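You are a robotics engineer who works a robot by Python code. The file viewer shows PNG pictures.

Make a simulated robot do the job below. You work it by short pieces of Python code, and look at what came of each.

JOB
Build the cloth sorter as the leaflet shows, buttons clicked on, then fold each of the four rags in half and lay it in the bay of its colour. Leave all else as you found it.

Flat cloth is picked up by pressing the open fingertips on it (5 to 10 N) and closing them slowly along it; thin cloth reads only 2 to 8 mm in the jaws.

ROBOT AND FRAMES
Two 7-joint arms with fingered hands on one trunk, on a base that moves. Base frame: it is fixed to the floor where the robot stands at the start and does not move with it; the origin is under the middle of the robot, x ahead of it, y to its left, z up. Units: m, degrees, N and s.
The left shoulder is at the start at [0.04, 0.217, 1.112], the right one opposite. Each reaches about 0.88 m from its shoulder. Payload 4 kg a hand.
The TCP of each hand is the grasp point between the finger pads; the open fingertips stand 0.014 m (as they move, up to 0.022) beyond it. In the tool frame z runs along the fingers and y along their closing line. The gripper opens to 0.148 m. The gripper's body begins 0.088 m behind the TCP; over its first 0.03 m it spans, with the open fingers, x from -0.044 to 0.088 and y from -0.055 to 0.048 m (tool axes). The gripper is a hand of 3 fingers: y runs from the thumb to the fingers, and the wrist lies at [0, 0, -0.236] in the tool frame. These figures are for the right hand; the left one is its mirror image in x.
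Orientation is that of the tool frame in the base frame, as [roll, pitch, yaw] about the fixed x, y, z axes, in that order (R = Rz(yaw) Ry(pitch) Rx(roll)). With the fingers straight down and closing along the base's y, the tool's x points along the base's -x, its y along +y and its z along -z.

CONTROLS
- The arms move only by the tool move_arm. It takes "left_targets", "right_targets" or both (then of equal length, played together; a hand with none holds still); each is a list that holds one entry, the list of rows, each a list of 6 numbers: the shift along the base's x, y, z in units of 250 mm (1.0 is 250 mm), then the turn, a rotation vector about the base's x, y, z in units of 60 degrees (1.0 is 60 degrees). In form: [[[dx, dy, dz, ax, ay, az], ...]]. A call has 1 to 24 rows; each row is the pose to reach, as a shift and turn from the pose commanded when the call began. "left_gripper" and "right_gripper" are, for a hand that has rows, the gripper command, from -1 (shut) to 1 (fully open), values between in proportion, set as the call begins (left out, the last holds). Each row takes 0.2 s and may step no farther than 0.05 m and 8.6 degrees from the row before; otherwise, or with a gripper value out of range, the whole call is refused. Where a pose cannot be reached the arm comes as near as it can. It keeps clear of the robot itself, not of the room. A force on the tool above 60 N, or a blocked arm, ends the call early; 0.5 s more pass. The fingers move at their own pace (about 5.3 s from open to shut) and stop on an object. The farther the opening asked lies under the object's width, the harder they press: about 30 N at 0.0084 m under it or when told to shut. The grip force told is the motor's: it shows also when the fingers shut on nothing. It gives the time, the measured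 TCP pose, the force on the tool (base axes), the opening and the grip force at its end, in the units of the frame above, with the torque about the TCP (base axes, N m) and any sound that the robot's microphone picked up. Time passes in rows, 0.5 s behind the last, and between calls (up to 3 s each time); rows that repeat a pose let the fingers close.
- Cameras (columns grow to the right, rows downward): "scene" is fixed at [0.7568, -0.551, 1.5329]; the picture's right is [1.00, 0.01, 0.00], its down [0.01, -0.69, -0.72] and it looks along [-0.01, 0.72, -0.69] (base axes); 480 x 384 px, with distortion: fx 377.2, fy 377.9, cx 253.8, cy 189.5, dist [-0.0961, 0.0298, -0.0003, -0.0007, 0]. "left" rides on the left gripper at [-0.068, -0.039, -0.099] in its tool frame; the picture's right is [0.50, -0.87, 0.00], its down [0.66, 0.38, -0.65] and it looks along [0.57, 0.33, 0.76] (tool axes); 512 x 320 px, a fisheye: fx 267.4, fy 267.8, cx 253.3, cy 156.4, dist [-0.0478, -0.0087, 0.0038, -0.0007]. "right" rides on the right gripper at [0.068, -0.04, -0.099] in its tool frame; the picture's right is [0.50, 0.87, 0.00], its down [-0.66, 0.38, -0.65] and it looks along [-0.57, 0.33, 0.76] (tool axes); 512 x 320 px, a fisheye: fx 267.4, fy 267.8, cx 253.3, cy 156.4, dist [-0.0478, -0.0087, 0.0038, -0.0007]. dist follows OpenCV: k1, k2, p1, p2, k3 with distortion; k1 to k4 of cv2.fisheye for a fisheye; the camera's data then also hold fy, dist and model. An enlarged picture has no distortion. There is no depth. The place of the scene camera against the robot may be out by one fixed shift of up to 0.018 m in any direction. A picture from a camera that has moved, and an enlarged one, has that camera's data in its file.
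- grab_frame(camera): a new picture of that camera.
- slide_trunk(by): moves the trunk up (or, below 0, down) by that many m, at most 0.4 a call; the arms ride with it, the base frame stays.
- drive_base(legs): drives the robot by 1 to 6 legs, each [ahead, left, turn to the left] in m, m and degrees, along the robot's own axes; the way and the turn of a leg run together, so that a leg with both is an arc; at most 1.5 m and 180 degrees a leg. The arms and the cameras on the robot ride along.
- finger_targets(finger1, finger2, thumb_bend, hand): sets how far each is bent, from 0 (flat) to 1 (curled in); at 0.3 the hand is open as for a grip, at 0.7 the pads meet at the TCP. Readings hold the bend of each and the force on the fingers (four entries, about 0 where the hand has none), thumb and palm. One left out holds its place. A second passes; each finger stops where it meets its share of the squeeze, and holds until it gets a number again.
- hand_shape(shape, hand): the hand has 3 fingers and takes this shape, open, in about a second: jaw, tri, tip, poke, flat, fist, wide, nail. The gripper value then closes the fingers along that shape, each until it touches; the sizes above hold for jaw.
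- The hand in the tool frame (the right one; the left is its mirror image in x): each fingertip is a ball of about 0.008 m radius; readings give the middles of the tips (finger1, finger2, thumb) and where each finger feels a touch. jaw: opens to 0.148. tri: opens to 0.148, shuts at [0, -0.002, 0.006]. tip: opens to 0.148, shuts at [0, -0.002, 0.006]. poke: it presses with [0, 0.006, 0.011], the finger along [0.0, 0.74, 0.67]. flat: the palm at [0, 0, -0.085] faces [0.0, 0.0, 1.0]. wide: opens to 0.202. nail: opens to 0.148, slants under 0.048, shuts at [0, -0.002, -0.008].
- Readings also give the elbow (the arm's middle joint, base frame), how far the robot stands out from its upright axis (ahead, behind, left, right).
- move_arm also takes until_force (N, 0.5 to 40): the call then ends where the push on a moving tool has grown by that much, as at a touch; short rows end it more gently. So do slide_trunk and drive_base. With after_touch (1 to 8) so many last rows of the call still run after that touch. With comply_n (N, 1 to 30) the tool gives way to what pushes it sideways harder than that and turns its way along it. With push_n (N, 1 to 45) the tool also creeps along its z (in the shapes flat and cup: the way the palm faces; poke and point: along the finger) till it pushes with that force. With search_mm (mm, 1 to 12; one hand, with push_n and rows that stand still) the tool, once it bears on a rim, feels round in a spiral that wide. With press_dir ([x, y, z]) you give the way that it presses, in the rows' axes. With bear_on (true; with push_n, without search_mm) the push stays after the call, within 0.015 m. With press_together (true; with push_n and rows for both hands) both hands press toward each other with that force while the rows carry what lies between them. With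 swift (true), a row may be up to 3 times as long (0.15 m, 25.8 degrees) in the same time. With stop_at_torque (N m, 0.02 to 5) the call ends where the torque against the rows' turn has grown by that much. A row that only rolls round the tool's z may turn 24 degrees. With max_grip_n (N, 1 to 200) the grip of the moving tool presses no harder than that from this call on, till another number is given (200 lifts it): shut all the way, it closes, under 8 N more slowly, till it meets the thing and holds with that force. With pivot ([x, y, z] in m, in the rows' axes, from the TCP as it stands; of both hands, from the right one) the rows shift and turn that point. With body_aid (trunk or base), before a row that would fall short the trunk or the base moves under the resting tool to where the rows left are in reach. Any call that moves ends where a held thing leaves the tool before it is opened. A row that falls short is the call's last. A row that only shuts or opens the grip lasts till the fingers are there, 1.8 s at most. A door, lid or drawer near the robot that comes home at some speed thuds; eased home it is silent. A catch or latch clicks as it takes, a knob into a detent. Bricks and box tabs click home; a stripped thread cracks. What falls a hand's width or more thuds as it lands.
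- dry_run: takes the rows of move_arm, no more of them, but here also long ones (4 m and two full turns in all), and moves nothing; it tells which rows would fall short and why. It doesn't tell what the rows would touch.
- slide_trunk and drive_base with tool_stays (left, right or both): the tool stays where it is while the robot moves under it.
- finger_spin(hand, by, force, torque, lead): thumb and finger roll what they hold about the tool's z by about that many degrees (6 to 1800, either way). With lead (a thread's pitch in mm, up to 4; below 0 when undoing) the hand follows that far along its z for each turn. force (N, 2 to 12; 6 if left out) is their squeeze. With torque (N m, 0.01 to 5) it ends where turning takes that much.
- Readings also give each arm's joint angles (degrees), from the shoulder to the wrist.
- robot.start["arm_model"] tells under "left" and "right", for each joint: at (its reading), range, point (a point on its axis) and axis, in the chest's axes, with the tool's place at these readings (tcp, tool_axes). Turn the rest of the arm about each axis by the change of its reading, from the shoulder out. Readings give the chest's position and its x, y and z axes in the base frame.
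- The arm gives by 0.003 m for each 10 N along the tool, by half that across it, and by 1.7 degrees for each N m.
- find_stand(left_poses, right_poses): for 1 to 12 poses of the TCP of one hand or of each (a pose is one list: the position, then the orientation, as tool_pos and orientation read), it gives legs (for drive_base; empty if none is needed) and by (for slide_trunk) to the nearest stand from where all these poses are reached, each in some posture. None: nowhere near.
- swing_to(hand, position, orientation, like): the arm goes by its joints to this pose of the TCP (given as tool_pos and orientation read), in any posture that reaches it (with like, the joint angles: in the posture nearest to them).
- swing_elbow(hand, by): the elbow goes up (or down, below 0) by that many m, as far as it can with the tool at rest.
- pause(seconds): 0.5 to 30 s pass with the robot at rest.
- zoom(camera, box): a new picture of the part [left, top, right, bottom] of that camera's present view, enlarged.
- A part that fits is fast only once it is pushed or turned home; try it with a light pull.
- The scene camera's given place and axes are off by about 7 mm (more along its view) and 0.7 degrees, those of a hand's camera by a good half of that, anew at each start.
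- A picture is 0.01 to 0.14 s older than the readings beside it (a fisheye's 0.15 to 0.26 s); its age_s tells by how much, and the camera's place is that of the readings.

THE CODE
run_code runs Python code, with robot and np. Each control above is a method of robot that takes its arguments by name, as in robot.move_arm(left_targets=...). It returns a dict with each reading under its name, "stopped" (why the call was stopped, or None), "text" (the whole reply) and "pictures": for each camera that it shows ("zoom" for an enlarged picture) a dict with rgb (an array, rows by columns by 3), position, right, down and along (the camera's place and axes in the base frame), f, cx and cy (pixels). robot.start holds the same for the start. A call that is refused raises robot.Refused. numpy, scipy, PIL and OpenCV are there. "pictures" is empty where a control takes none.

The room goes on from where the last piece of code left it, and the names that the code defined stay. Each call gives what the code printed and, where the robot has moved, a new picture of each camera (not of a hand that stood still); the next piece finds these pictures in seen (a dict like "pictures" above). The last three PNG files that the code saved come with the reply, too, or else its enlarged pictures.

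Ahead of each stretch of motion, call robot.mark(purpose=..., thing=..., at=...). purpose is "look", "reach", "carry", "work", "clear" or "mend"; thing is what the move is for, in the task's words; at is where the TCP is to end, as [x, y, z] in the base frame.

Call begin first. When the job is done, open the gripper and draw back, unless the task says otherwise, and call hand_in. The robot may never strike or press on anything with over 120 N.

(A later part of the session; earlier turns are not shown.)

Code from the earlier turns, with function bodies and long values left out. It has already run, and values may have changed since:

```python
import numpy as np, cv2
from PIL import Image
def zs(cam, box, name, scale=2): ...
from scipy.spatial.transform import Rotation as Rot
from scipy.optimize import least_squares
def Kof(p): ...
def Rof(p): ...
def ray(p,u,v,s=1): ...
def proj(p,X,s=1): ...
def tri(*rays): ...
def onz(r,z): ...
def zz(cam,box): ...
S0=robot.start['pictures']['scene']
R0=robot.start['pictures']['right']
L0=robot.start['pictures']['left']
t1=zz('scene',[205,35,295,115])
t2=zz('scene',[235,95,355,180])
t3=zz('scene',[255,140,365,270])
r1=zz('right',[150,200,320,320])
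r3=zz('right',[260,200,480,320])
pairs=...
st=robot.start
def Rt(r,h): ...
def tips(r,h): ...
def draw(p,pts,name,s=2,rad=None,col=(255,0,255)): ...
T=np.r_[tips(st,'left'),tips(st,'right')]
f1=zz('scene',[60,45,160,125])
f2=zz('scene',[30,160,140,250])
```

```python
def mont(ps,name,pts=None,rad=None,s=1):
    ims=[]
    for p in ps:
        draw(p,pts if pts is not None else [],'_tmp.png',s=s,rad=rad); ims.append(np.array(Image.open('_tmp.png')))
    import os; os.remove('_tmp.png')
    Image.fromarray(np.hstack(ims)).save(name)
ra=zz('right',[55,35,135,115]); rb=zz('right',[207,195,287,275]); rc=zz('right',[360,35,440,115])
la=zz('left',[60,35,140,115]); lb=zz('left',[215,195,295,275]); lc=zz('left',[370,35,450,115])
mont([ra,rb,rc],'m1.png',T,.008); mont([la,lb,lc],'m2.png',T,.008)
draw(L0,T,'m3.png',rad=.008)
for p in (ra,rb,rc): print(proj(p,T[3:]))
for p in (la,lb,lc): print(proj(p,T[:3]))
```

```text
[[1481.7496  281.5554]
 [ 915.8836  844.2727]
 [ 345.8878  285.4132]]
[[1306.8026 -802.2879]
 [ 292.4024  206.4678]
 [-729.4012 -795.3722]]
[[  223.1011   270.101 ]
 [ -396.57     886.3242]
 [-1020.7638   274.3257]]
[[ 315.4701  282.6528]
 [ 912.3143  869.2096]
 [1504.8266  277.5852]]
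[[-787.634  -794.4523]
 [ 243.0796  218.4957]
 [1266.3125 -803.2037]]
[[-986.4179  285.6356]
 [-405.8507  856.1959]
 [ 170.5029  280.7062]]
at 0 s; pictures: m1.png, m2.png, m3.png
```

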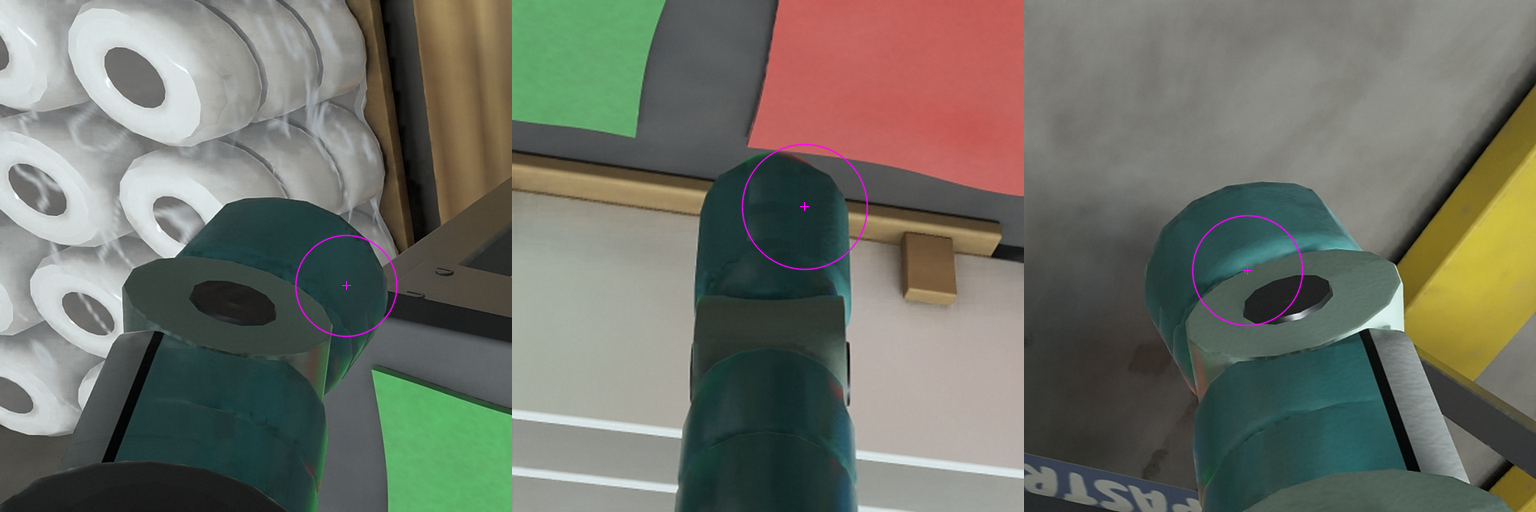

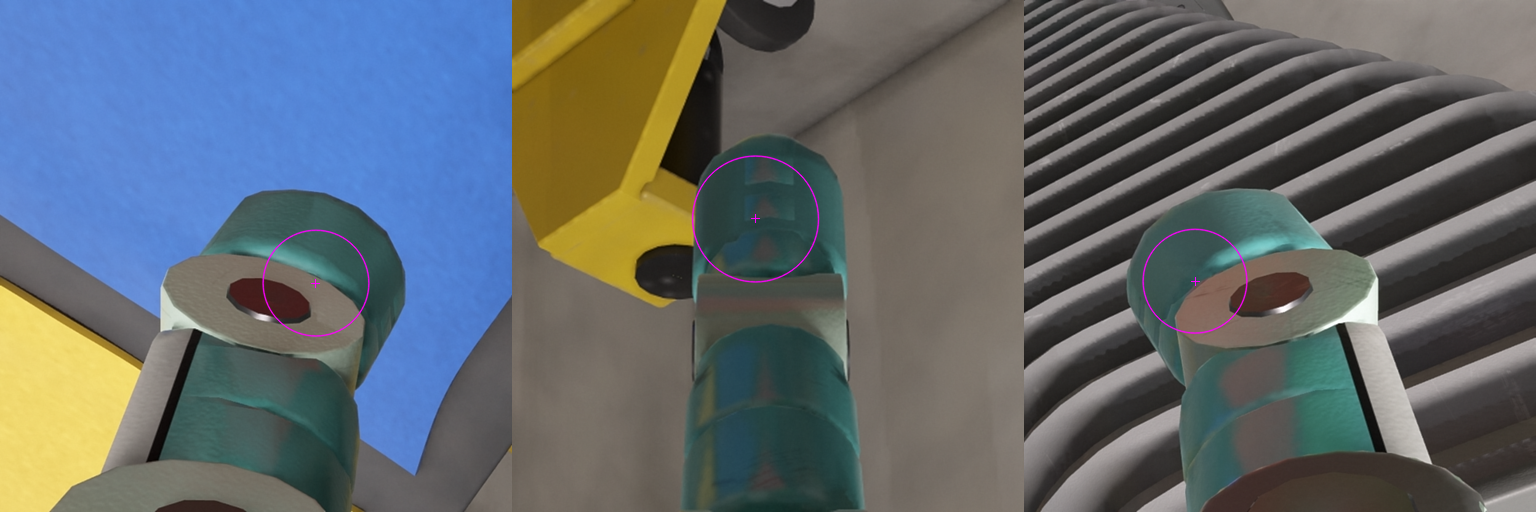

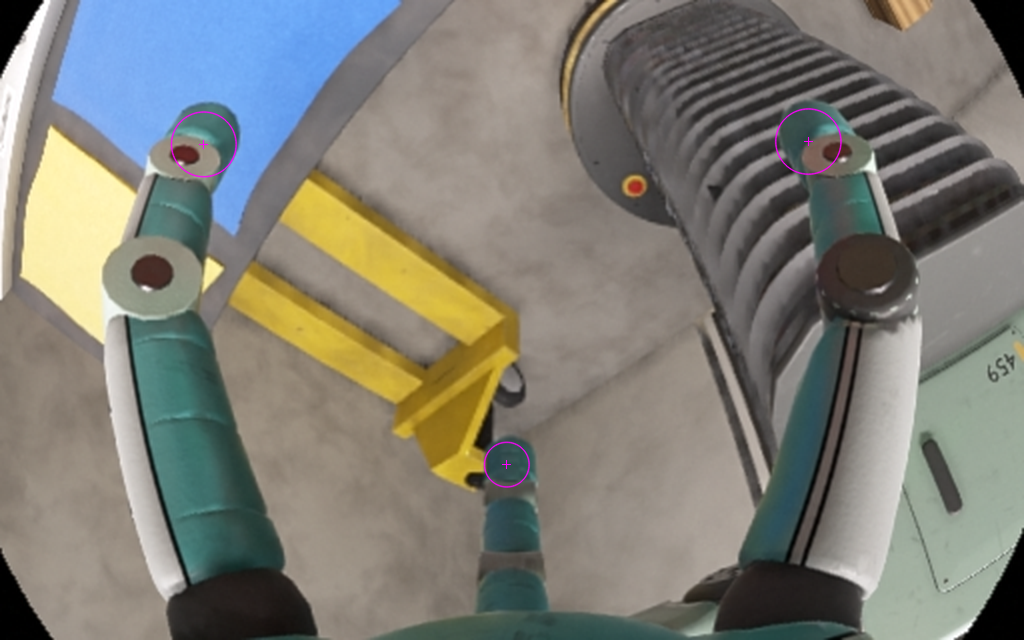

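```python
OBS=[]   # (cam, pic, u, v, name or known xyz, sigma px)
def ob(cam,p,uv,name,s=2,sig=1.0):
    OBS.append((cam,{k:v for k,v in p.items() if k!='rgb'},(uv[0]+.5)/s-.5,(uv[1]+.5)/s-.5,name,sig))
CAL={c:np.zeros(6) for c in ('scene','left','right')}
def cor(p,cam,c=None):
    c=CAL[cam] if c is None else c
    R=Rof(p); q=dict(p); q['position']=np.array(p['position'])+R@c[:3]
    R2=R@Rot.from_rotvec(c[3:]).as_matrix(); q['right'],q['down'],q['along']=R2.T
    return q
PTS={}
def BA(verbose=True,extra=None):
    names=sorted({o[4] for o in OBS if isinstance(o[4],str)})
    names=[n for n in names if sum(1 for o in OBS if isinstance(o[4],str) and o[4]==n)>=2]
    X0=[tri(*[ray(cor(o[1],o[0]),o[2],o[3]) for o in OBS if isinstance(o[4],str) and o[4]==n])[0] for n in names]
    cams=['scene','left','right']
    pri={'scene':[.010,.010,.012,.012,.012,.012],'left':[.003]*3+[.006]*3,'right':[.003]*3+[.006]*3}
    use=[o for o in OBS if not isinstance(o[4],str) or o[4] in names]
    def f(x):
        C={c:x[6*i:6*i+6] for i,c in enumerate(cams)}; P=dict(zip(names,x[18:].reshape(-1,3)))
        r=[]
        for cam,p,u,v,n,sg in use:
            X=P[n] if isinstance(n,str) else n
            r+=list((proj(cor(p,cam,C[cam]),X)[0]-[u,v])/sg)
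        for c in cams: r+=list(C[c]/pri[c])
        if extra: r+=list(extra(P))
        return np.array(r)
    x0=np.r_[np.concatenate([CAL[c] for c in cams]),np.ravel(X0)]
    s=least_squares(f,x0,x_scale=.001,loss='soft_l1',f_scale=2)
    for i,c in enumerate(cams): CAL[c]=s.x[6*i:6*i+6]
    PTS.update(zip(names,s.x[18:].reshape(-1,3)))
    r=s.fun[:2*len(use)].reshape(-1,2)
    print('rms',np.sqrt((r**2).mean()))
    for c in cams: print(c,CAL[c][:3]*1000,np.degrees(CAL[c][3:]))
    if verbose:
        for n in names: print(n,PTS[n])
    for o,e in zip(use,r):
        if np.hypot(*e)>2.5: print('  out',o[0],o[4],e)
for k,(p,a,q,b) in pairs.items():
    ob('scene',p,a,k); ob('right',q,b,k)
ob('scene',f1,(741,391),T[0],sig=2); ob('scene',f1,(197,387),T[1],sig=2); ob('scene',f1,(319,651),T[2],sig=2)
ob('scene',f2,(766,234),T[4],sig=2); ob('scene',f2,(207,688),T[5],sig=2)
ob('right',ra,(312,262),T[5],1,15); ob('right',rb,(262,215),T[4],1,7); ob('right',rc,(215,250),T[3],1,15)
ob('left',la,(330,258),T[0],1,15); ob('left',lb,(257,203),T[1],1,7); ob('left',lc,(175,258),T[2],1,15)
ob('right',r3,(642,198),T[2],2,3); ob('right',r3,(570,308),T[0],2,3)
ob('scene',t1,(860,46),'tray FL back'); ob('scene',t1,(191,123),'tray FL front');ob('right',r3,(541,256),'tray FL front')
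ob('scene',t1,(94,225),'ledge L'); ob('right',r3,(547,214),'ledge L')
ob('scene',f1,(793,317),'yel FL'); ob('right',r3,(741,76),'yel FL')
ob('scene',f1,(807,632),'yel FR'); ob('right',r3,(581,33),'yel FR')
ob('scene',f1,(833,690),'blu FL'); ob('right',r3,(537,29),'blu FL')
ob('scene',t1,(66,332),'yel BL'); ob('right',r3,(525,185),'yel BL')
ob('scene',t3,(49,58),'blu BR'); ob('right',r3,(192,133),'blu BR')
ob('scene',t3,(61,94),'red BL'); ob('right',r3,(166,130),'red BL')
BA()
```

```text
rms 0.5312768135870609
scene [ 0.1809  5.3118 -4.5576] [-0.4376  0.24   -0.0757]
left [-1.276   2.0888  0.0283] [ 0.0051 -0.0571  0.0297]
right [2.454  0.3463 2.578 ] [ 0.1699  0.3139 -0.0355]
blu BR [0.7007 0.3349 0.8247]
blu FL [0.3914 0.4967 0.8316]
d1 far top [0.7904 0.202  0.9197]
d1 near bot [ 0.8653 -0.0705  0.8343]
d1 near top [ 0.8658 -0.0701  0.9191]
d2 far top [0.8301 0.2134 0.9198]
d2 near top [ 0.9051 -0.0592  0.9193]
d3 far top [0.8699 0.2243 0.9202]
d3 near top [ 0.9453 -0.0476  0.9197]
green corner [0.7959 0.0216 0.8321]
ledge L [0.5669 0.8778 0.8597]
ledge corner bot [0.761  0.2319 0.8279]
ledge corner top [0.7601 0.2314 0.8553]
rack corner [ 0.8455 -0.05    0.8268]
red BL [0.7084 0.2985 0.8301]
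red corner [0.7821 0.0616 0.8297]
screw [0.7758 0.2476 0.8574]
tray FL front [0.6097 0.889  0.8993]
wall corner [0.8007 0.2461 0.8965]
yel BL [0.5564 0.8394 0.8306]
yel FL [0.3151 0.7746 0.8331]
yel FR [0.3718 0.5394 0.8296]
at 0 s; pictures: none, as the robot has not moved
```

```python
ANG=np.degrees(np.arctan2(*(lambda d:(-d[0],d[1]))(PTS['d2 far top']-PTS['d2 near top'])))
print(ANG, np.degrees(np.arctan2(*(lambda d:(-d[0],d[1]))(PTS['tray FL front']-PTS['wall corner']))),np.degrees(np.arctan2(*(lambda d:(-d[0],d[1]))(PTS['ledge L']-PTS['ledge corner top']))))
def setang(a):
    global ANG,U,V,RT
    ANG=a; RT=Rot.from_euler('z',a,degrees=True).as_matrix(); U,V=RT[:,0],RT[:,1]
setang(16.0)
def toT(X): return np.array(X)@RT
def toB(X): return np.array(X)@RT.T
def ortho(p,z,ur,vr,res,name=None,grid=.05):
    # picture: up = +u, left = +v
    us=np.arange(ur[1],ur[0],-res); vs=np.arange(vr[1],vr[0],-res)
    VV,UU=np.meshgrid(vs,us); X=toB(np.c_[UU.ravel(),VV.ravel(),np.full(UU.size,z)])
    c=(X-p['position'])@Rof(p)
    uv=proj(p,X).astype(np.float32); uv[c[:,2]<0.02]=-100
    uv=uv.reshape(len(us),len(vs),2)
    im=cv2.remap(p['rgb'],uv[...,0],uv[...,1],cv2.INTER_CUBIC)
    if grid:
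        im=im.copy(); ov=im.copy()
        for u in np.arange(np.ceil(ur[0]/grid)*grid,ur[1],grid):
            y=int(round((ur[1]-u)/res)); cv2.line(ov,(0,y),(im.shape[1],y),(0,255,255),1); cv2.putText(im,'%.2f'%u,(0,y-2),0,.35,(255,255,255),1);cv2.putText(ov,'%.2f'%u,(0,y-2),0,.35,(255,255,255),1)
        for v in np.arange(np.ceil(vr[0]/grid)*grid,vr[1],grid):
            x=int(round((vr[1]-v)/res)); cv2.line(ov,(x,0),(x,im.shape[0]),(0,255,255),1); cv2.putText(im,'%.2f'%v,(x+2,10),0,.35,(255,255,255),1);cv2.putText(ov,'%.2f'%v,(x+2,10),0,.35,(255,255,255),1)
        im=cv2.addWeighted(im,.7,ov,.3,0)
    if name: Image.fromarray(im).save(name)
    return im
ortho(cor(S0,'scene'),.828,(.4,1.25),(-.65,.85),.00125,'o1.png')
ortho(cor(S0,'scene'),.05,(-.5,1.3),(-.8,1.6),.0025,'o2.png',grid=.1)
ortho(cor(L0,'left'),.05,(-.8,1.),(-.8,1.6),.0025,'o3.png',grid=.1)
for n,X in PTS.items(): print(n,toT(X))
```

```text
15.3940244428478 16.547891085279122 16.63425341370852
blu BR [0.7659 0.1287 0.8247]
blu FL [0.5132 0.3696 0.8316]
d1 far top [ 0.8154 -0.0237  0.9197]
d1 near bot [ 0.8123 -0.3063  0.8343]
d1 near top [ 0.8129 -0.3061  0.9191]
d2 far top [ 0.8567 -0.0237  0.9198]
d2 near top [ 0.8537 -0.3064  0.9193]
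d3 far top [ 0.8981 -0.0241  0.9202]
d3 near top [ 0.8956 -0.3064  0.9197]
green corner [ 0.771  -0.1986  0.8321]
ledge L [0.7869 0.6875 0.8597]
ledge corner bot [0.7955 0.0132 0.8279]
ledge corner top [0.7944 0.013  0.8553]
rack corner [ 0.799  -0.2812  0.8268]
red BL [0.7633 0.0917 0.8301]
red corner [ 0.7688 -0.1564  0.8297]
screw [0.814  0.0241 0.8574]
tray FL front [0.8311 0.6865 0.8993]
wall corner [0.8375 0.0158 0.8965]
yel BL [0.7662 0.6536 0.8306]
yel FL [0.5163 0.6577 0.8331]
yel FR [0.5061 0.416  0.8296]
at 0 s; pictures: o1.png, o2.png, o3.png
```

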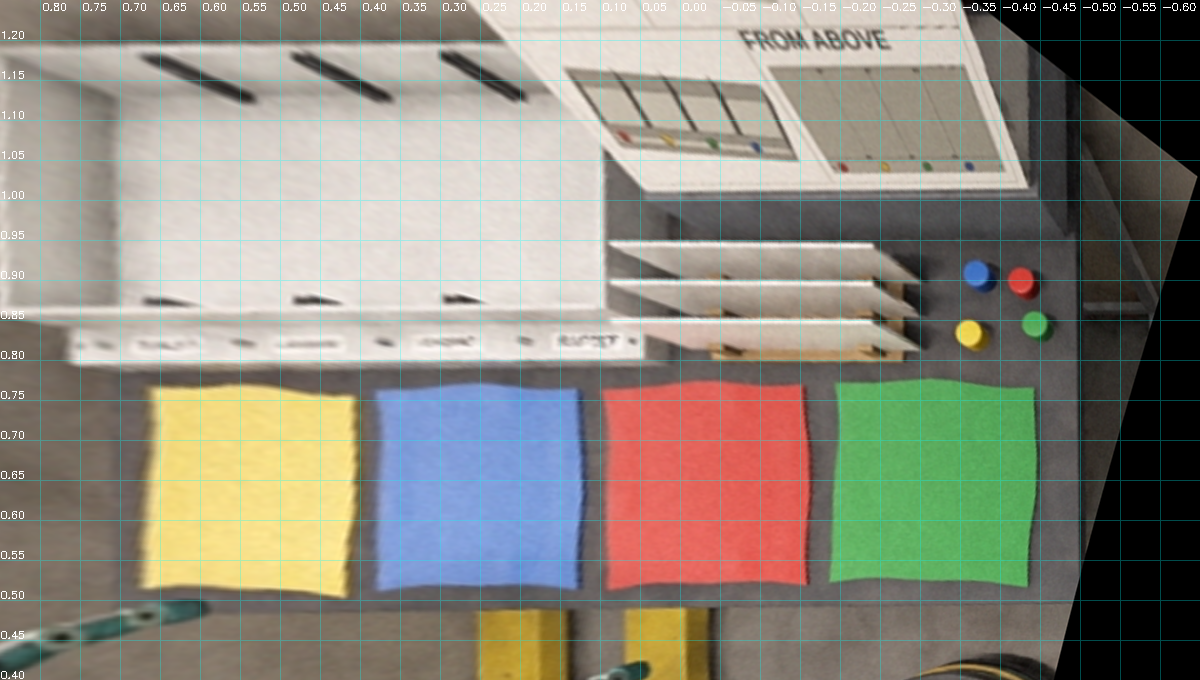

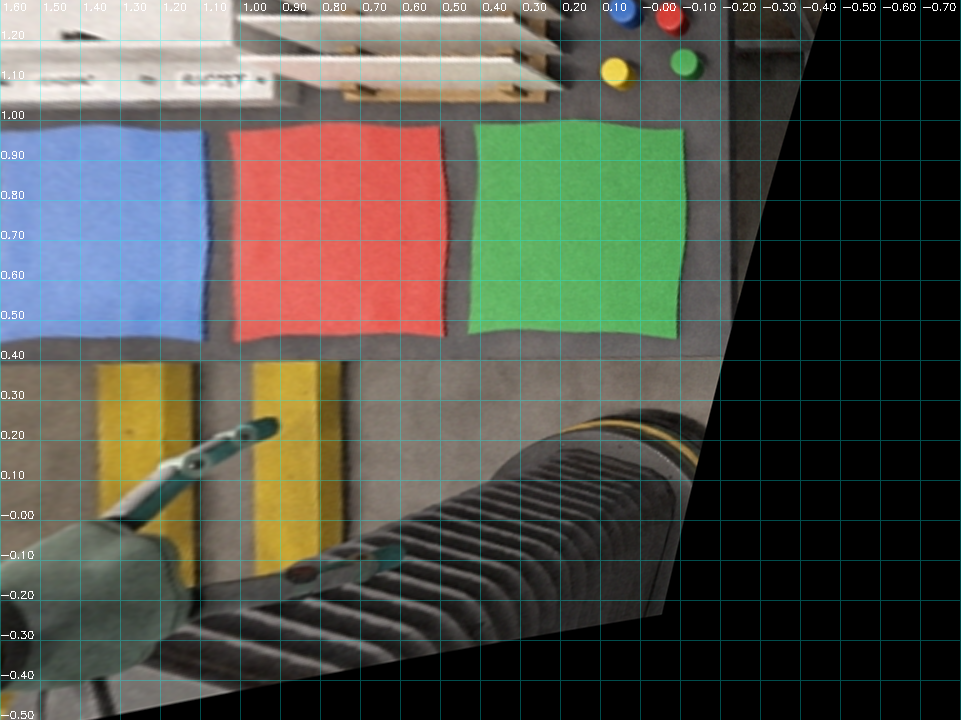

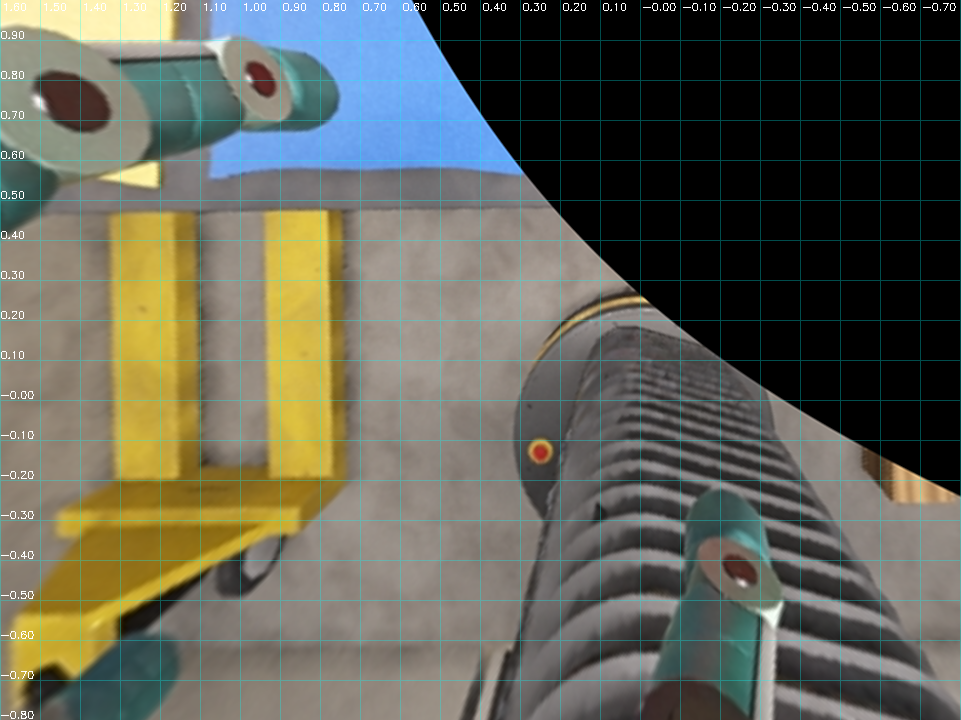

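```python
setang(16.6)
def tang(p,uv,s=2):
    o,d=ray(p,*uv,s); n=np.array([-d[1],d[0]]); n/=np.linalg.norm(n); c=n@o[:2]
    if c<0: n,c=-n,-c
    t=-(o[:2]@d[:2])/(d[:2]@d[:2])
    return np.round(np.degrees(np.arctan2(n[1],n[0])),1), round(c,3), 'z',round((o+t*d)[2],2)
Lc=cor(L0,'left'); Sc=cor(S0,'scene'); Rc=cor(R0,'right')
for uv in [(625,130),(678,222),(745,390),(775,440),(810,35),(900,85),(1010,170)]: print('L',uv,tang(Lc,uv))
for uv in [(40,190),(62,240),(85,285),(100,320)]: print('S',uv,tang(Sc,uv,1))
for uv in [(860,5),(930,35),(985,65)]: print('R',uv,tang(Rc,uv))
s1=zz('scene',[290,48,350,128]); s2=zz('scene',[215,62,270,150]); s3=zz('scene',[305,260,380,330])
for p,n in ((s1,'a1.png'),(s2,'a2.png')): draw(p,[],n)
c1=zz('left',[270,0,512,320]); draw(c1,[],'a3.png')
```

```text
L (625, 130) (np.float64(91.9), np.float64(0.167), 'z', np.float64(0.14))
L (678, 222) (np.float64(92.9), np.float64(0.159), 'z', np.float64(0.52))
L (745, 390) (np.float64(92.1), np.float64(0.165), 'z', np.float64(0.85))
L (775, 440) (np.float64(93.5), np.float64(0.154), 'z', np.float64(0.92))
L (810, 35) (np.float64(-40.2), np.float64(0.235), 'z', np.float64(0.49))
L (900, 85) (np.float64(-40.2), np.float64(0.235), 'z', np.float64(0.72))
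L (1010, 170) (np.float64(-40.6), np.float64(0.232), 'z', np.float64(0.91))
S (40, 190) (np.float64(39.7), np.float64(0.226), 'z', np.float64(0.83))
S (62, 240) (np.float64(40.5), np.float64(0.213), 'z', np.float64(0.62))
S (85, 285) (np.float64(41.0), np.float64(0.205), 'z', np.float64(0.37))
S (100, 320) (np.float64(42.2), np.float64(0.186), 'z', np.float64(0.12))
R (860, 5) (np.float64(30.0), np.float64(0.241), 'z', np.float64(0.75))
R (930, 35) (np.float64(30.0), np.float64(0.241), 'z', np.float64(0.85))
R (985, 65) (np.float64(29.8), np.float64(0.242), 'z', np.float64(0.92))
at 0 s; pictures: a1.png, a2.png, a3.png
```

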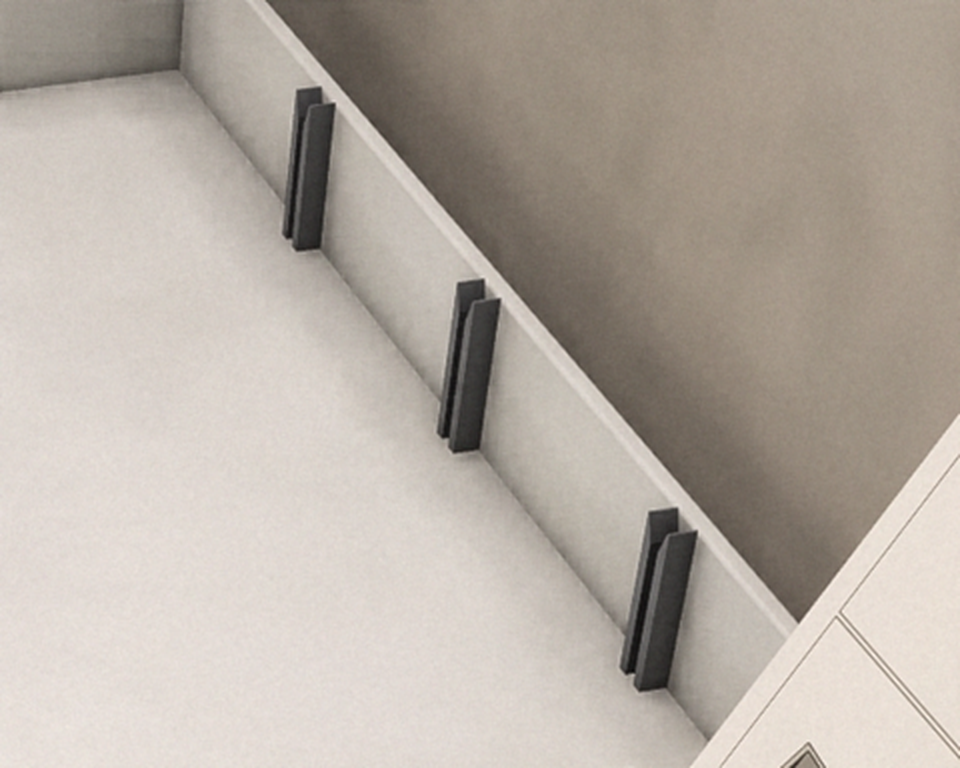

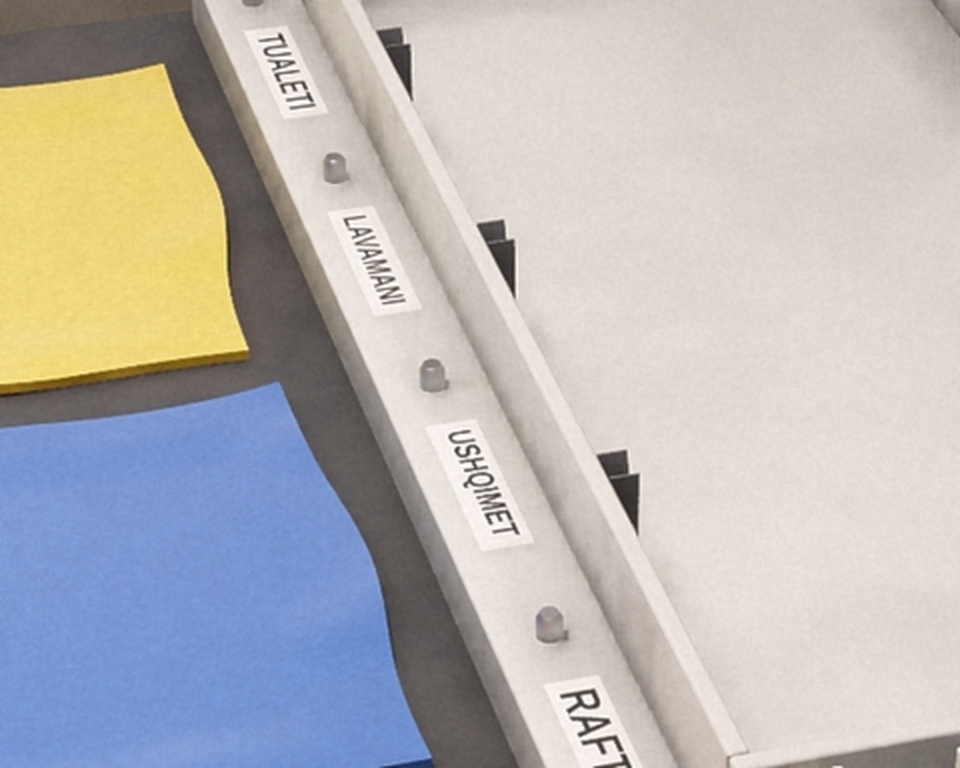

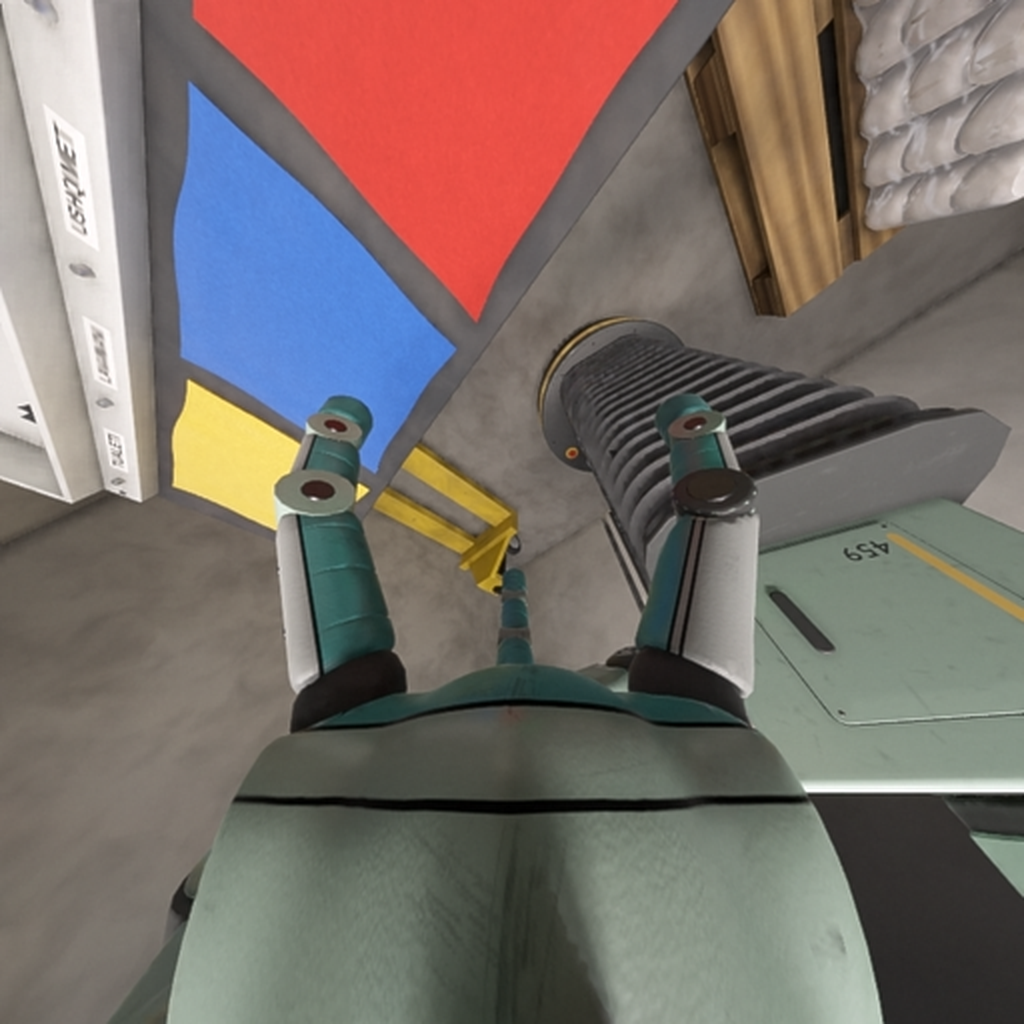

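```python
import time
AM=st['arm_model']
def fk(h,q):
    m=AM[h]; R=np.eye(3); t=np.zeros(3); pts=[]
    for i in range(7):
        a=np.array(m['axis'][i]); a=a/np.linalg.norm(a); p=np.array(m['point'][i])
        pts.append(R@p+t)
        Ri=Rot.from_rotvec(a*np.radians(q[i]-m['at'][i])).as_matrix()
        t=R@(p-Ri@p)+t; R=R@Ri
    return R@np.array(m['tcp'])+t, R@np.array(m['tool_axes']).T, np.array(pts)
def ik(h,chest,head,P,R,q0=None,w=1e-4):
    Rc_=Rot.from_euler('z',head,degrees=True).as_matrix()
    Pl=Rc_.T@(np.array(P)-chest); Rl=Rc_.T@R
    m=AM[h]; lo,hi=np.array(m['range']).T; q0=np.array(m['at'] if q0 is None else q0,float)
    def f(q):
        p,r,_=fk(h,q); return np.r_[(p-Pl),0.2*Rot.from_matrix(r@Rl.T).as_rotvec(),w*np.radians(q-q0)*10]
    s=least_squares(f,np.clip(q0,lo+3.1,hi-3.1),bounds=(lo+3,hi-3),x_scale=30)
    return s.x, np.linalg.norm(s.fun[:6])
def Rdown(yaw,tilt=0,tdir=0):
    # tool y points to table angle 'yaw' (0=+U, 90=+V); fingers lean by tilt toward table angle tdir
    a=np.radians(yaw+ANG); y=np.array([np.cos(a),np.sin(a),0]); z=np.array([0,0,-1.]); R=np.c_[np.cross(y,z),y,z]
    b=np.radians(tdir+ANG); ax=np.cross(z,[np.cos(b),np.sin(b),0])
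    return Rot.from_rotvec(ax*np.radians(tilt)).as_matrix()@R
Sc=cor(S0,'scene')
def T_(p,uv,z,cam='scene',s=2): return toT(onz(ray(cor(p,cam),*uv,s),z))
for uv in [(298,88),(321,87),(311,105),(335,103),(458,282),(484,279),(472,301),(500,298),(650,511),(678,508),(668,534),(697,530)]: print('back top',T_(s1,uv,.897))
for uv in [(283,237),(298,250),(320,248),(438,436),(454,452),(479,449),(621,671),(639,690),(667,687),(180,70)]: print('back bot',T_(s1,uv,.833))
for uv in [(402,28),(410,43),(504,220),(515,239),(627,450),(639,473)]: print('front top',T_(s2,uv,.897))
print(T_(t1,(862,44),.897),T_(t1,(189,122),.897),T_(t2,(290,480),.897))
for p,uv in [(t1,(161,243)),(s2,(335,157)),(s2,(432,364)),(s2,(549,612))]: print('peg',T_(p,uv,.868))
for n,X in PTS.items(): print(n,toT(X))
```

```text
back top [1.1222 0.5203 0.897 ]
back top [1.1316 0.5187 0.897 ]
back top [1.1217 0.5045 0.897 ]
back top [1.1317 0.5036 0.897 ]
back top [1.1207 0.352  0.897 ]
back top [1.131  0.3516 0.897 ]
back top [1.12   0.3372 0.897 ]
back top [1.1309 0.3365 0.897 ]
back top [1.1203 0.1851 0.897 ]
back top [1.1303 0.1843 0.897 ]
back top [1.1198 0.1701 0.897 ]
back top [1.1304 0.1697 0.897 ]
back bot [1.1213 0.519  0.833 ]
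back bot [1.1232 0.5066 0.833 ]
back bot [1.1327 0.5058 0.833 ]
back bot [1.1208 0.3516 0.833 ]
back bot [1.122  0.3389 0.833 ]
back bot [1.1322 0.3383 0.833 ]
back bot [1.1202 0.1847 0.833 ]
back bot [1.1213 0.1721 0.833 ]
back bot [1.1316 0.1711 0.833 ]
back bot [1.1336 0.6798 0.833 ]
front top [0.8562 0.5176 0.897 ]
front top [0.8562 0.5035 0.897 ]
front top [0.8558 0.3507 0.897 ]
front top [0.8561 0.3356 0.897 ]
front top [0.8557 0.184  0.897 ]
front top [0.8556 0.169  0.897 ]
[1.1389 0.6828 0.897 ] [0.8386 0.6837 0.897 ] [0.8368 0.0072 0.897 ]
peg [0.8148 0.6373 0.868 ]
peg [0.8148 0.4702 0.868 ]
peg [0.8142 0.3034 0.868 ]
peg [0.8139 0.1373 0.868 ]
blu BR [0.7672 0.1207 0.8247]
blu FL [0.517  0.3642 0.8316]
d1 far top [ 0.8151 -0.0322  0.9197]
d1 near bot [ 0.8091 -0.3148  0.8343]
d1 near top [ 0.8096 -0.3146  0.9191]
d2 far top [ 0.8564 -0.0327  0.9198]
d2 near top [ 0.8505 -0.3153  0.9193]
d3 far top [ 0.8978 -0.0335  0.9202]
d3 near top [ 0.8923 -0.3157  0.9197]
green corner [ 0.7689 -0.2067  0.8321]
ledge L [0.7941 0.6793 0.8597]
ledge corner bot [0.7956 0.0048 0.8279]
ledge corner top [0.7945 0.0046 0.8553]
rack corner [ 0.796  -0.2895  0.8268]
red BL [0.7642 0.0837 0.8301]
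red corner [ 0.7671 -0.1644  0.8297]
screw [0.8142 0.0156 0.8574]
tray FL front [0.8382 0.6777 0.8993]
wall corner [0.8376 0.0071 0.8965]
yel BL [0.773  0.6455 0.8306]
yel FL [0.5232 0.6523 0.8331]
yel FR [0.5104 0.4107 0.8296]
at 0 s; pictures: none, as the robot has not moved
```

```python
def test(h,stand,poses,zc=1.111,q0=None):
    ch=toB([stand[0],stand[1],zc]); out=[]; q=q0
    for P,R in poses:
        q,e=ik(h,ch,stand[2]+ANG,toB(P),R,q); out.append((q,e))
    return out
for stand in [(0.25,0.0,0),(0.225,0.05,-30),(0.23,0.05,-45),(0.24,0.1,-55)]:
  for tilt in (0,15,25):
    poses=[([.8124,-.1734,.90],Rdown(-1.2,tilt,-91.2)),([.895,-.1746,.90],Rdown(-1.2,tilt,-91.2)),([.895,-.1746,.96],Rdown(-1.2,tilt,-91.2))]+[([.988,v,z],Rdown(90,tilt,0)) for v,z in ((.177,.99),(.177,.9),(.511,.99),(.511,.9))]
    o=test('left',stand,poses,zc=1.14)
    print(stand,tilt,[ (round(q[3]),round(e*1000)) for q,e in o], np.round(o[1][0]),np.round(o[-1][0]))
```

```text
(0.25, 0.0, 0) 0 [(37, 17), (27, 55), (27, 56), (11, 41), (11, 38), (11, 78), (11, 76)] [  89.  -20.  -90.   27. -120.   92. -162.] [  89.   27.  -97.   11. -109.   85. -131.]
(0.25, 0.0, 0) 15 [(42, 0), (19, 33), (19, 33), (11, 1), (22, 0), (11, 42), (11, 41)] [  88.  -20.  -90.   19. -105.   86. -169.] [  88.   29.  -99.   11.  -98.   76. -130.]
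(0.25, 0.0, 0) 25 [(53, 0), (20, 23), (21, 23), (51, 0), (52, 0), (11, 19), (11, 18)] [  88.  -17.  -95.   20.  -90.   80. -169.] [  86.   31.  -89.   11. -101.   71. -131.]
(0.225, 0.05, -30) 0 [(56, 0), (13, 10), (17, 12), (35, 0), (40, 0), (11, 31), (11, 28)] [  92.   -1. -117.   13.  -94.  101. -169.] [  94.   59. -130.   11.  -83.   95. -139.]
(0.225, 0.05, -30) 15 [(71, 0), (38, 0), (37, 0), (67, 0), (69, 0), (28, 0), (33, 0)] [  88.   14.  -88.   38. -110.   93. -156.] [  83.   71.  -79.   33. -119.   90. -126.]
(0.225, 0.05, -30) 25 [(79, 0), (50, 0), (49, 0), (81, 0), (82, 0), (53, 0), (54, 0)] [  84.   22.  -82.   50. -108.   84. -151.] [  72.   82.  -74.   54. -113.   74. -108.]
(0.23, 0.05, -45) 0 [(79, 0), (54, 0), (53, 0), (61, 0), (63, 0), (11, 19), (11, 15)] [  93.   32. -100.   54. -115.  103. -147.] [  92.   79. -105.   11. -110.  102. -146.]
(0.23, 0.05, -45) 15 [(91, 0), (68, 0), (67, 0), (83, 0), (85, 0), (43, 0), (46, 0)] [  88.   43.  -89.   68. -112.   89. -139.] [  92.   97.  -95.   46. -111.   87. -122.]
(0.23, 0.05, -45) 25 [(96, 0), (74, 0), (74, 0), (95, 0), (95, 0), (60, 0), (61, 0)] [  83.   49.  -84.   74. -107.   79. -136.] [  93.  106.  -98.   61. -109.   72. -109.]
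(0.24, 0.1, -55) 0 [(83, 0), (60, 0), (59, 0), (72, 0), (74, 0), (26, 0), (32, 0)] [  94.   42. -100.   60. -116.  103. -140.] [  56.   99.  -80.   32.  -98.   99. -133.]
(0.24, 0.1, -55) 15 [(94, 0), (74, 0), (73, 0), (91, 0), (93, 0), (60, 0), (62, 0)] [  88.   52.  -90.   74. -112.   88. -131.] [  94.  115.  -93.   62. -119.   89. -113.]
(0.24, 0.1, -55) 25 [(100, 0), (80, 0), (80, 0), (102, 0), (103, 0), (73, 0), (74, 0)] [  84.   58.  -86.   80. -107.   76. -128.] [  99.  122.  -95.   74. -121.   78. -104.]
at 0 s; pictures: none, as the robot has not moved
```

```python
from scipy.spatial.transform import Slerp
from scipy.interpolate import PchipInterpolator
LAST=dict(st)
def upd(r):
    LAST.update({k:v for k,v in r.items()}); return r
def pose(h): return np.array(LAST[h+'_tool_pos'],float), Rt(LAST,h)
def stand():
    x,y,hd=LAST['robot x, y, heading']; t=toT([x,y,0]); return np.array([t[0],t[1],hd-ANG])
def rep(h='left',r=None):
    r=r or LAST
    P,R=pose(h); y=toT(R[:,1]); z=toT(R[:,2])
    print('t',r.get('time'),'stop',r.get('stopped'),'|',h,'T',toT(P),'yaw %.2f'%np.degrees(np.arctan2(y[1],y[0])),'z',z,'F',toT(LAST[h+'_ft_force']).round(1),'M',toT(LAST[h+'_wrist_torque']).round(2),'open',LAST[h+'_opening'],'grip',LAST[h+'_finger_force'],'q',np.round(LAST[h+'_joint angles']))
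    for l in r['text'].split('\n'):
        if any(w in l.lower() for w in ('sound','click','thud','short','stop','touch','heard','left the','slid','sank')): print('   >',l)
def drive_to(u,v,hd,**k):
    x,y,h0=LAST['robot x, y, heading']; B=toB([u,v,0]); th=np.radians(hd+ANG-h0)
    d=Rot.from_euler('z',-h0,degrees=True).apply([B[0]-x,B[1]-y,0])[:2]
    if abs(th)>1e-4:
        M=np.array([[np.sin(th),-(1-np.cos(th))],[1-np.cos(th),np.sin(th)]])/th; d=np.linalg.solve(M,d)
    r=upd(robot.drive_base(legs=[[float(d[0]),float(d[1]),float(np.degrees(th))]],**k)); print('stand',stand(),r['stopped'],'chest',LAST['chest position']); return r
def path(h,wps,step=.04,astep=7.5,ease=True,n=None,start=None):
    # wps: list of (table xyz, R or None); smooth path from the present pose
    P0,R0_=start if start is not None else pose(h)
    Ps=[P0]; Rs=[R0_]
    for P,R in wps: Ps.append(toB(P)); Rs.append(Rs[-1] if R is None else R)
    Ps=np.array(Ps); RR=Rot.from_matrix(np.array(Rs))
    seg=[max(np.linalg.norm(Ps[i+1]-Ps[i])/step,np.degrees((RR[i+1]*RR[i].inv()).magnitude())/astep,1e-3) for i in range(len(Ps)-1)]
    s=np.r_[0,np.cumsum(seg)]
    f=(lambda t:toB(PchipInterpolator(s,toT(Ps))(t))); g=Slerp(s,RR)
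    N=n or int(np.ceil(s[-1]))+(2 if ease and s[-1]>1.5 else 0)
    while True:
        if ease and N>=4:
            w=np.ones(N); w[0]=.5; w[-1]=.35; w[-2]=.75
        else: w=np.ones(N)
        t=np.minimum(np.cumsum(w)/w.sum()*s[-1],s[-1])
        P=f(t); R=g(t)
        dp=np.linalg.norm(np.diff(np.r_[[P0],P],axis=0),axis=1).max()
        Ra=Rot.concatenate([RR[0],R]); da=np.degrees((Ra[1:]*Ra[:-1].inv()).magnitude()).max()
        if dp<.049 and da<8.45: break
        N+=1
    return P,R
def rows_of(P,R,P0,R0_): return np.c_[(P-P0)/.25,np.degrees((R*Rot.from_matrix(R0_).inv()).as_rotvec())/60].tolist()
def gv(o): return float(np.clip(o/.148*2-1,-1,1))
def go(h,wps,op=None,hold=0,dry=False,step=.04,astep=7.5,ease=True,n=None,quiet=False,**k):
    P0,R0_=pose(h); P,R=path(h,wps,step,astep,ease,n)
    if hold: P=np.r_[P,[P[-1]]*hold]; R=Rot.concatenate([R]+[R[-1]]*hold)
    if dry:
        idx=np.unique(np.linspace(0,len(P)-1,min(24,len(P))).round().astype(int))
        r=robot.dry_run(**{h+'_targets':[rows_of(P[idx],R[idx],P0,R0_)]}); print(len(P),'rows:',r['text']); return r
    i=0; nch=int(np.ceil(len(P)/24)); L=int(np.ceil(len(P)/nch))
    while i<len(P):
        a={h+'_targets':[rows_of(P[i:i+L],R[i:i+L],P0,R0_)]}
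        if op is not None and i==0: a[h+'_gripper']=gv(op)
        r=upd(robot.move_arm(**a,**k)); i+=L
        if r['stopped']: break
        if i<len(P): P0,R0_=P[i-1],R[i-1].as_matrix()
    if not quiet: rep(h,r)
    return r
for sd in [(0.22,0.14,-58),(0.22,0.16,-58)]:
    poses=[([.8124,-.1734,.90],Rdown(-1.2)),([.895,-.1746,.90],Rdown(-1.2)),([.895,-.1746,.96],Rdown(-1.2))]+[([.988,v,z],Rdown(90)) for v,z in ((.177,.99),(.177,.9),(.511,.99),(.511,.9))]
    o=test('left',sd,poses,zc=1.111); print(sd,[ (round(q[3]),round(e*1000)) for q,e in o], np.round(o[1][0]),np.round(o[-1][0]))
e=[T_(S0,uv,.826,s=1) for uv in [(136,76),(148,190),(173,380)]]; print(e)
draw(zz('scene',[120,60,230,384]),[toB([.493,v,.826]) for v in np.arange(-.5,.75,.1)],'e.png')
```

```text
(0.22, 0.14, -58) [(72, 0), (44, 0), (41, 0), (64, 0), (68, 0), (20, 0), (32, 0)] [  96.   37. -101.   44. -115.  107. -150.] [  36.  102.  -67.   32.  -89.   99. -132.]
(0.22, 0.16, -58) [(67, 0), (34, 0), (29, 0), (63, 0), (67, 0), (31, 0), (40, 0)] [  95.   31. -101.   34. -115.  108. -155.] [  52.  102.  -70.   40. -104.  103. -126.]
[array([0.4979, 0.6789, 0.826 ]), array([0.4941, 0.0157, 0.826 ]), array([ 0.4933, -0.4894,  0.826 ])]
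at 0 s; pictures: e.png
```

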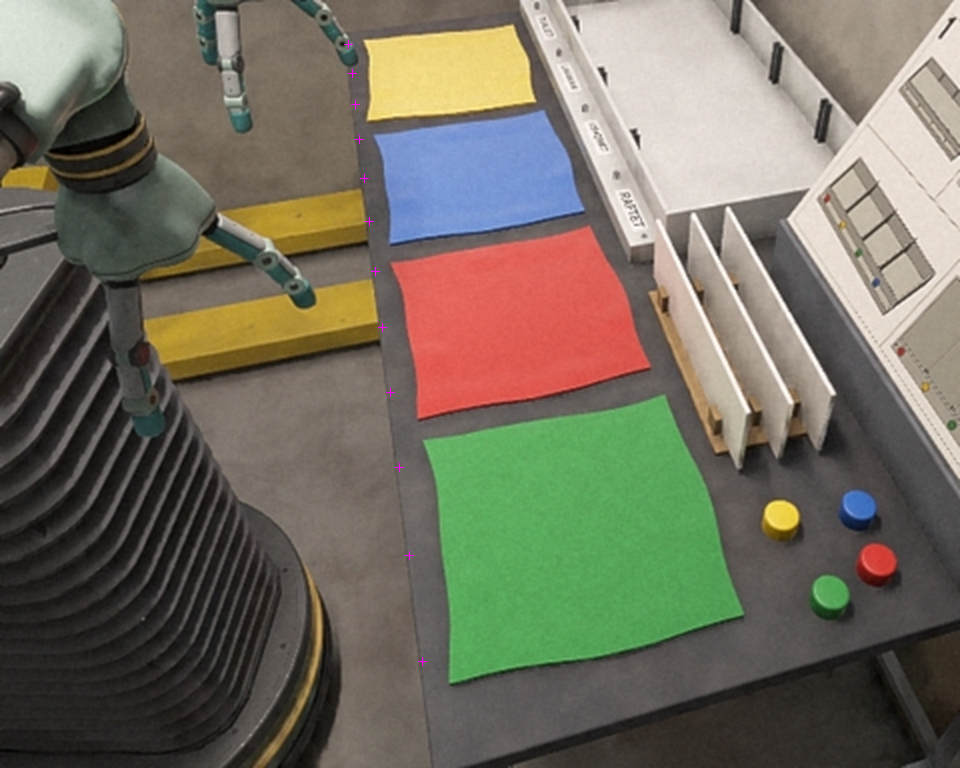

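```python
robot.mark(purpose='reach',thing='first divider',at=toB([.8124,-.1734,.90]).tolist())
r=drive_to(.225,.15,-60)
print(r['text']); rep('left'); rep('right')
```

```text
stand [  0.2201   0.1505 -59.3   ] None chest [0.1751, 0.2031, 1.1112]
time: 2.5
left_tool_pos: [0.6105, 0.0995, 1.0876]
left_orientation: [-179.9, -0.1, 137.2]
left_ft_force: [0.3, -0.2, -0.1]
left_wrist_torque: [0.04, 0.05, 0.0]
left_opening: 0.148
left_finger_force: 0.1
left_shape: jaw
left_bend: [0.3, 0.3, 0.3]
left_finger forces: [0.0, 0.0, 0.0, 0.1, 0.0, 0.0]
left_fingertips: [[-0.0702, 0.0408, 0.0057], [0.0715, 0.0408, 0.0055], [-0.0002, -0.0817, 0.0057]]
left_joint angles: [117.1, 46.7, -83.9, 113.5, -111.1, 133.1, -67.5]
left_elbow: [0.692, 0.355, 1.239]
right_tool_pos: [0.41, -0.1775, 1.069]
right_orientation: [179.9, -0.2, 137.1]
right_ft_force: [0.5, 0.3, 0.1]
right_wrist_torque: [-0.06, 0.09, -0.01]
right_opening: 0.148
right_finger_force: 0.1
right_shape: jaw
right_bend: [0.3, 0.3, 0.3]
right_finger forces: [0.1, 0.0, 0.1, 0.1, 0.0, 0.0]
right_fingertips: [[0.071, 0.0412, 0.0067], [-0.071, 0.0406, 0.006], [0.0, -0.0821, 0.0056]]
right_joint angles: [110.2, 30.4, -80.9, 104.3, -115.1, 130.4, 120.9]
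right_elbow: [0.172, -0.3061, 1.23]
trunk travel left (down, up): [-0.282, 0.224]
robot x, y, heading: [0.1679, 0.2071, -42.7]
stands out: [0.52, 0.28, 0.53, 0.44]
chest position: [0.1751, 0.2031, 1.1112]
chest axes: [[0.7344, -0.6787, -0.004], [0.6787, 0.7344, 0.0001], [0.0029, -0.0028, 1.0]]
t 2.5 stop None | left T [ 0.6135 -0.0791  1.0876] yaw 30.60 z [-0.0024  0.0006 -1.    ] F [ 0.2 -0.3 -0.1] M [0.05 0.04 0.  ] open 0.148 grip 0.1 q [ 117.   47.  -84.  114. -111.  133.  -68.]
t 2.5 stop None | right T [ 0.3422 -0.2872  1.069 ] yaw 30.50 z [-0.0003  0.0039 -1.    ] F [0.6 0.1 0.1] M [-0.03  0.1  -0.01] open 0.148 grip 0.1 q [ 110.   30.  -81.  104. -115.  130.  121.]
at 2 s; pictures: scene, right, left
```

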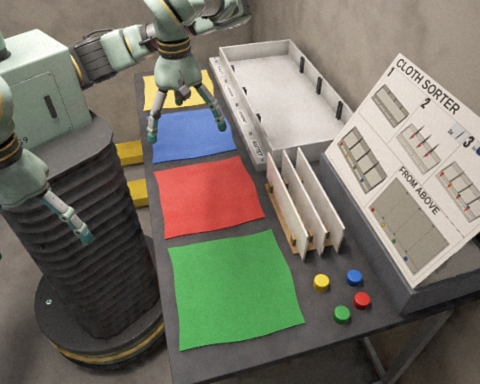

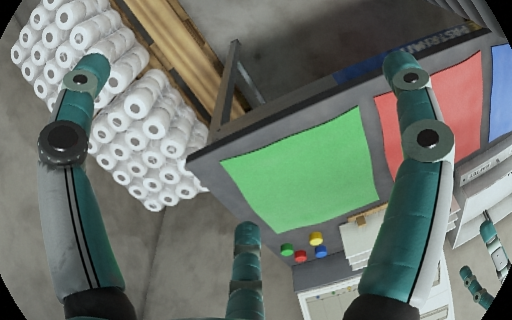

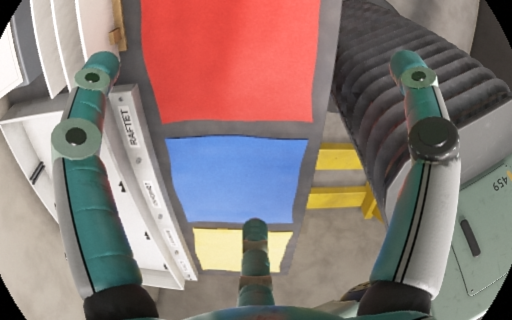

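```python
def look(cam,X,half,name=None,s=2,pts=None):
    # zoom centred on table point X; half = half box size in camera pixels
    p=robot.grab_frame(camera=cam)['pictures'][cam]
    uv=proj(cor(p,cam),toB(X))[0]; H,W=p['rgb'].shape[:2]
    hx=half*(1.25 if cam=='scene' else 1)
    b=[max(0,uv[0]-hx),max(0,uv[1]-half),min(W,uv[0]+hx),min(H,uv[1]+half)]
    z=zz(cam,[int(round(x)) for x in b])
    if name: draw(cor(z,cam),[] if pts is None else [toB(x) for x in pts],name,s=s)
    return z
b1=zz('left',[90,70,190,170]); draw(b1,[],'b1.png')
b2=zz('left',[110,160,240,295]); draw(b2,[],'b2.png')
b3=zz('right',[270,190,400,290]); draw(b3,[],'b3.png')
```

```text
at 2 s; pictures: b1.png, b2.png, b3.png
```

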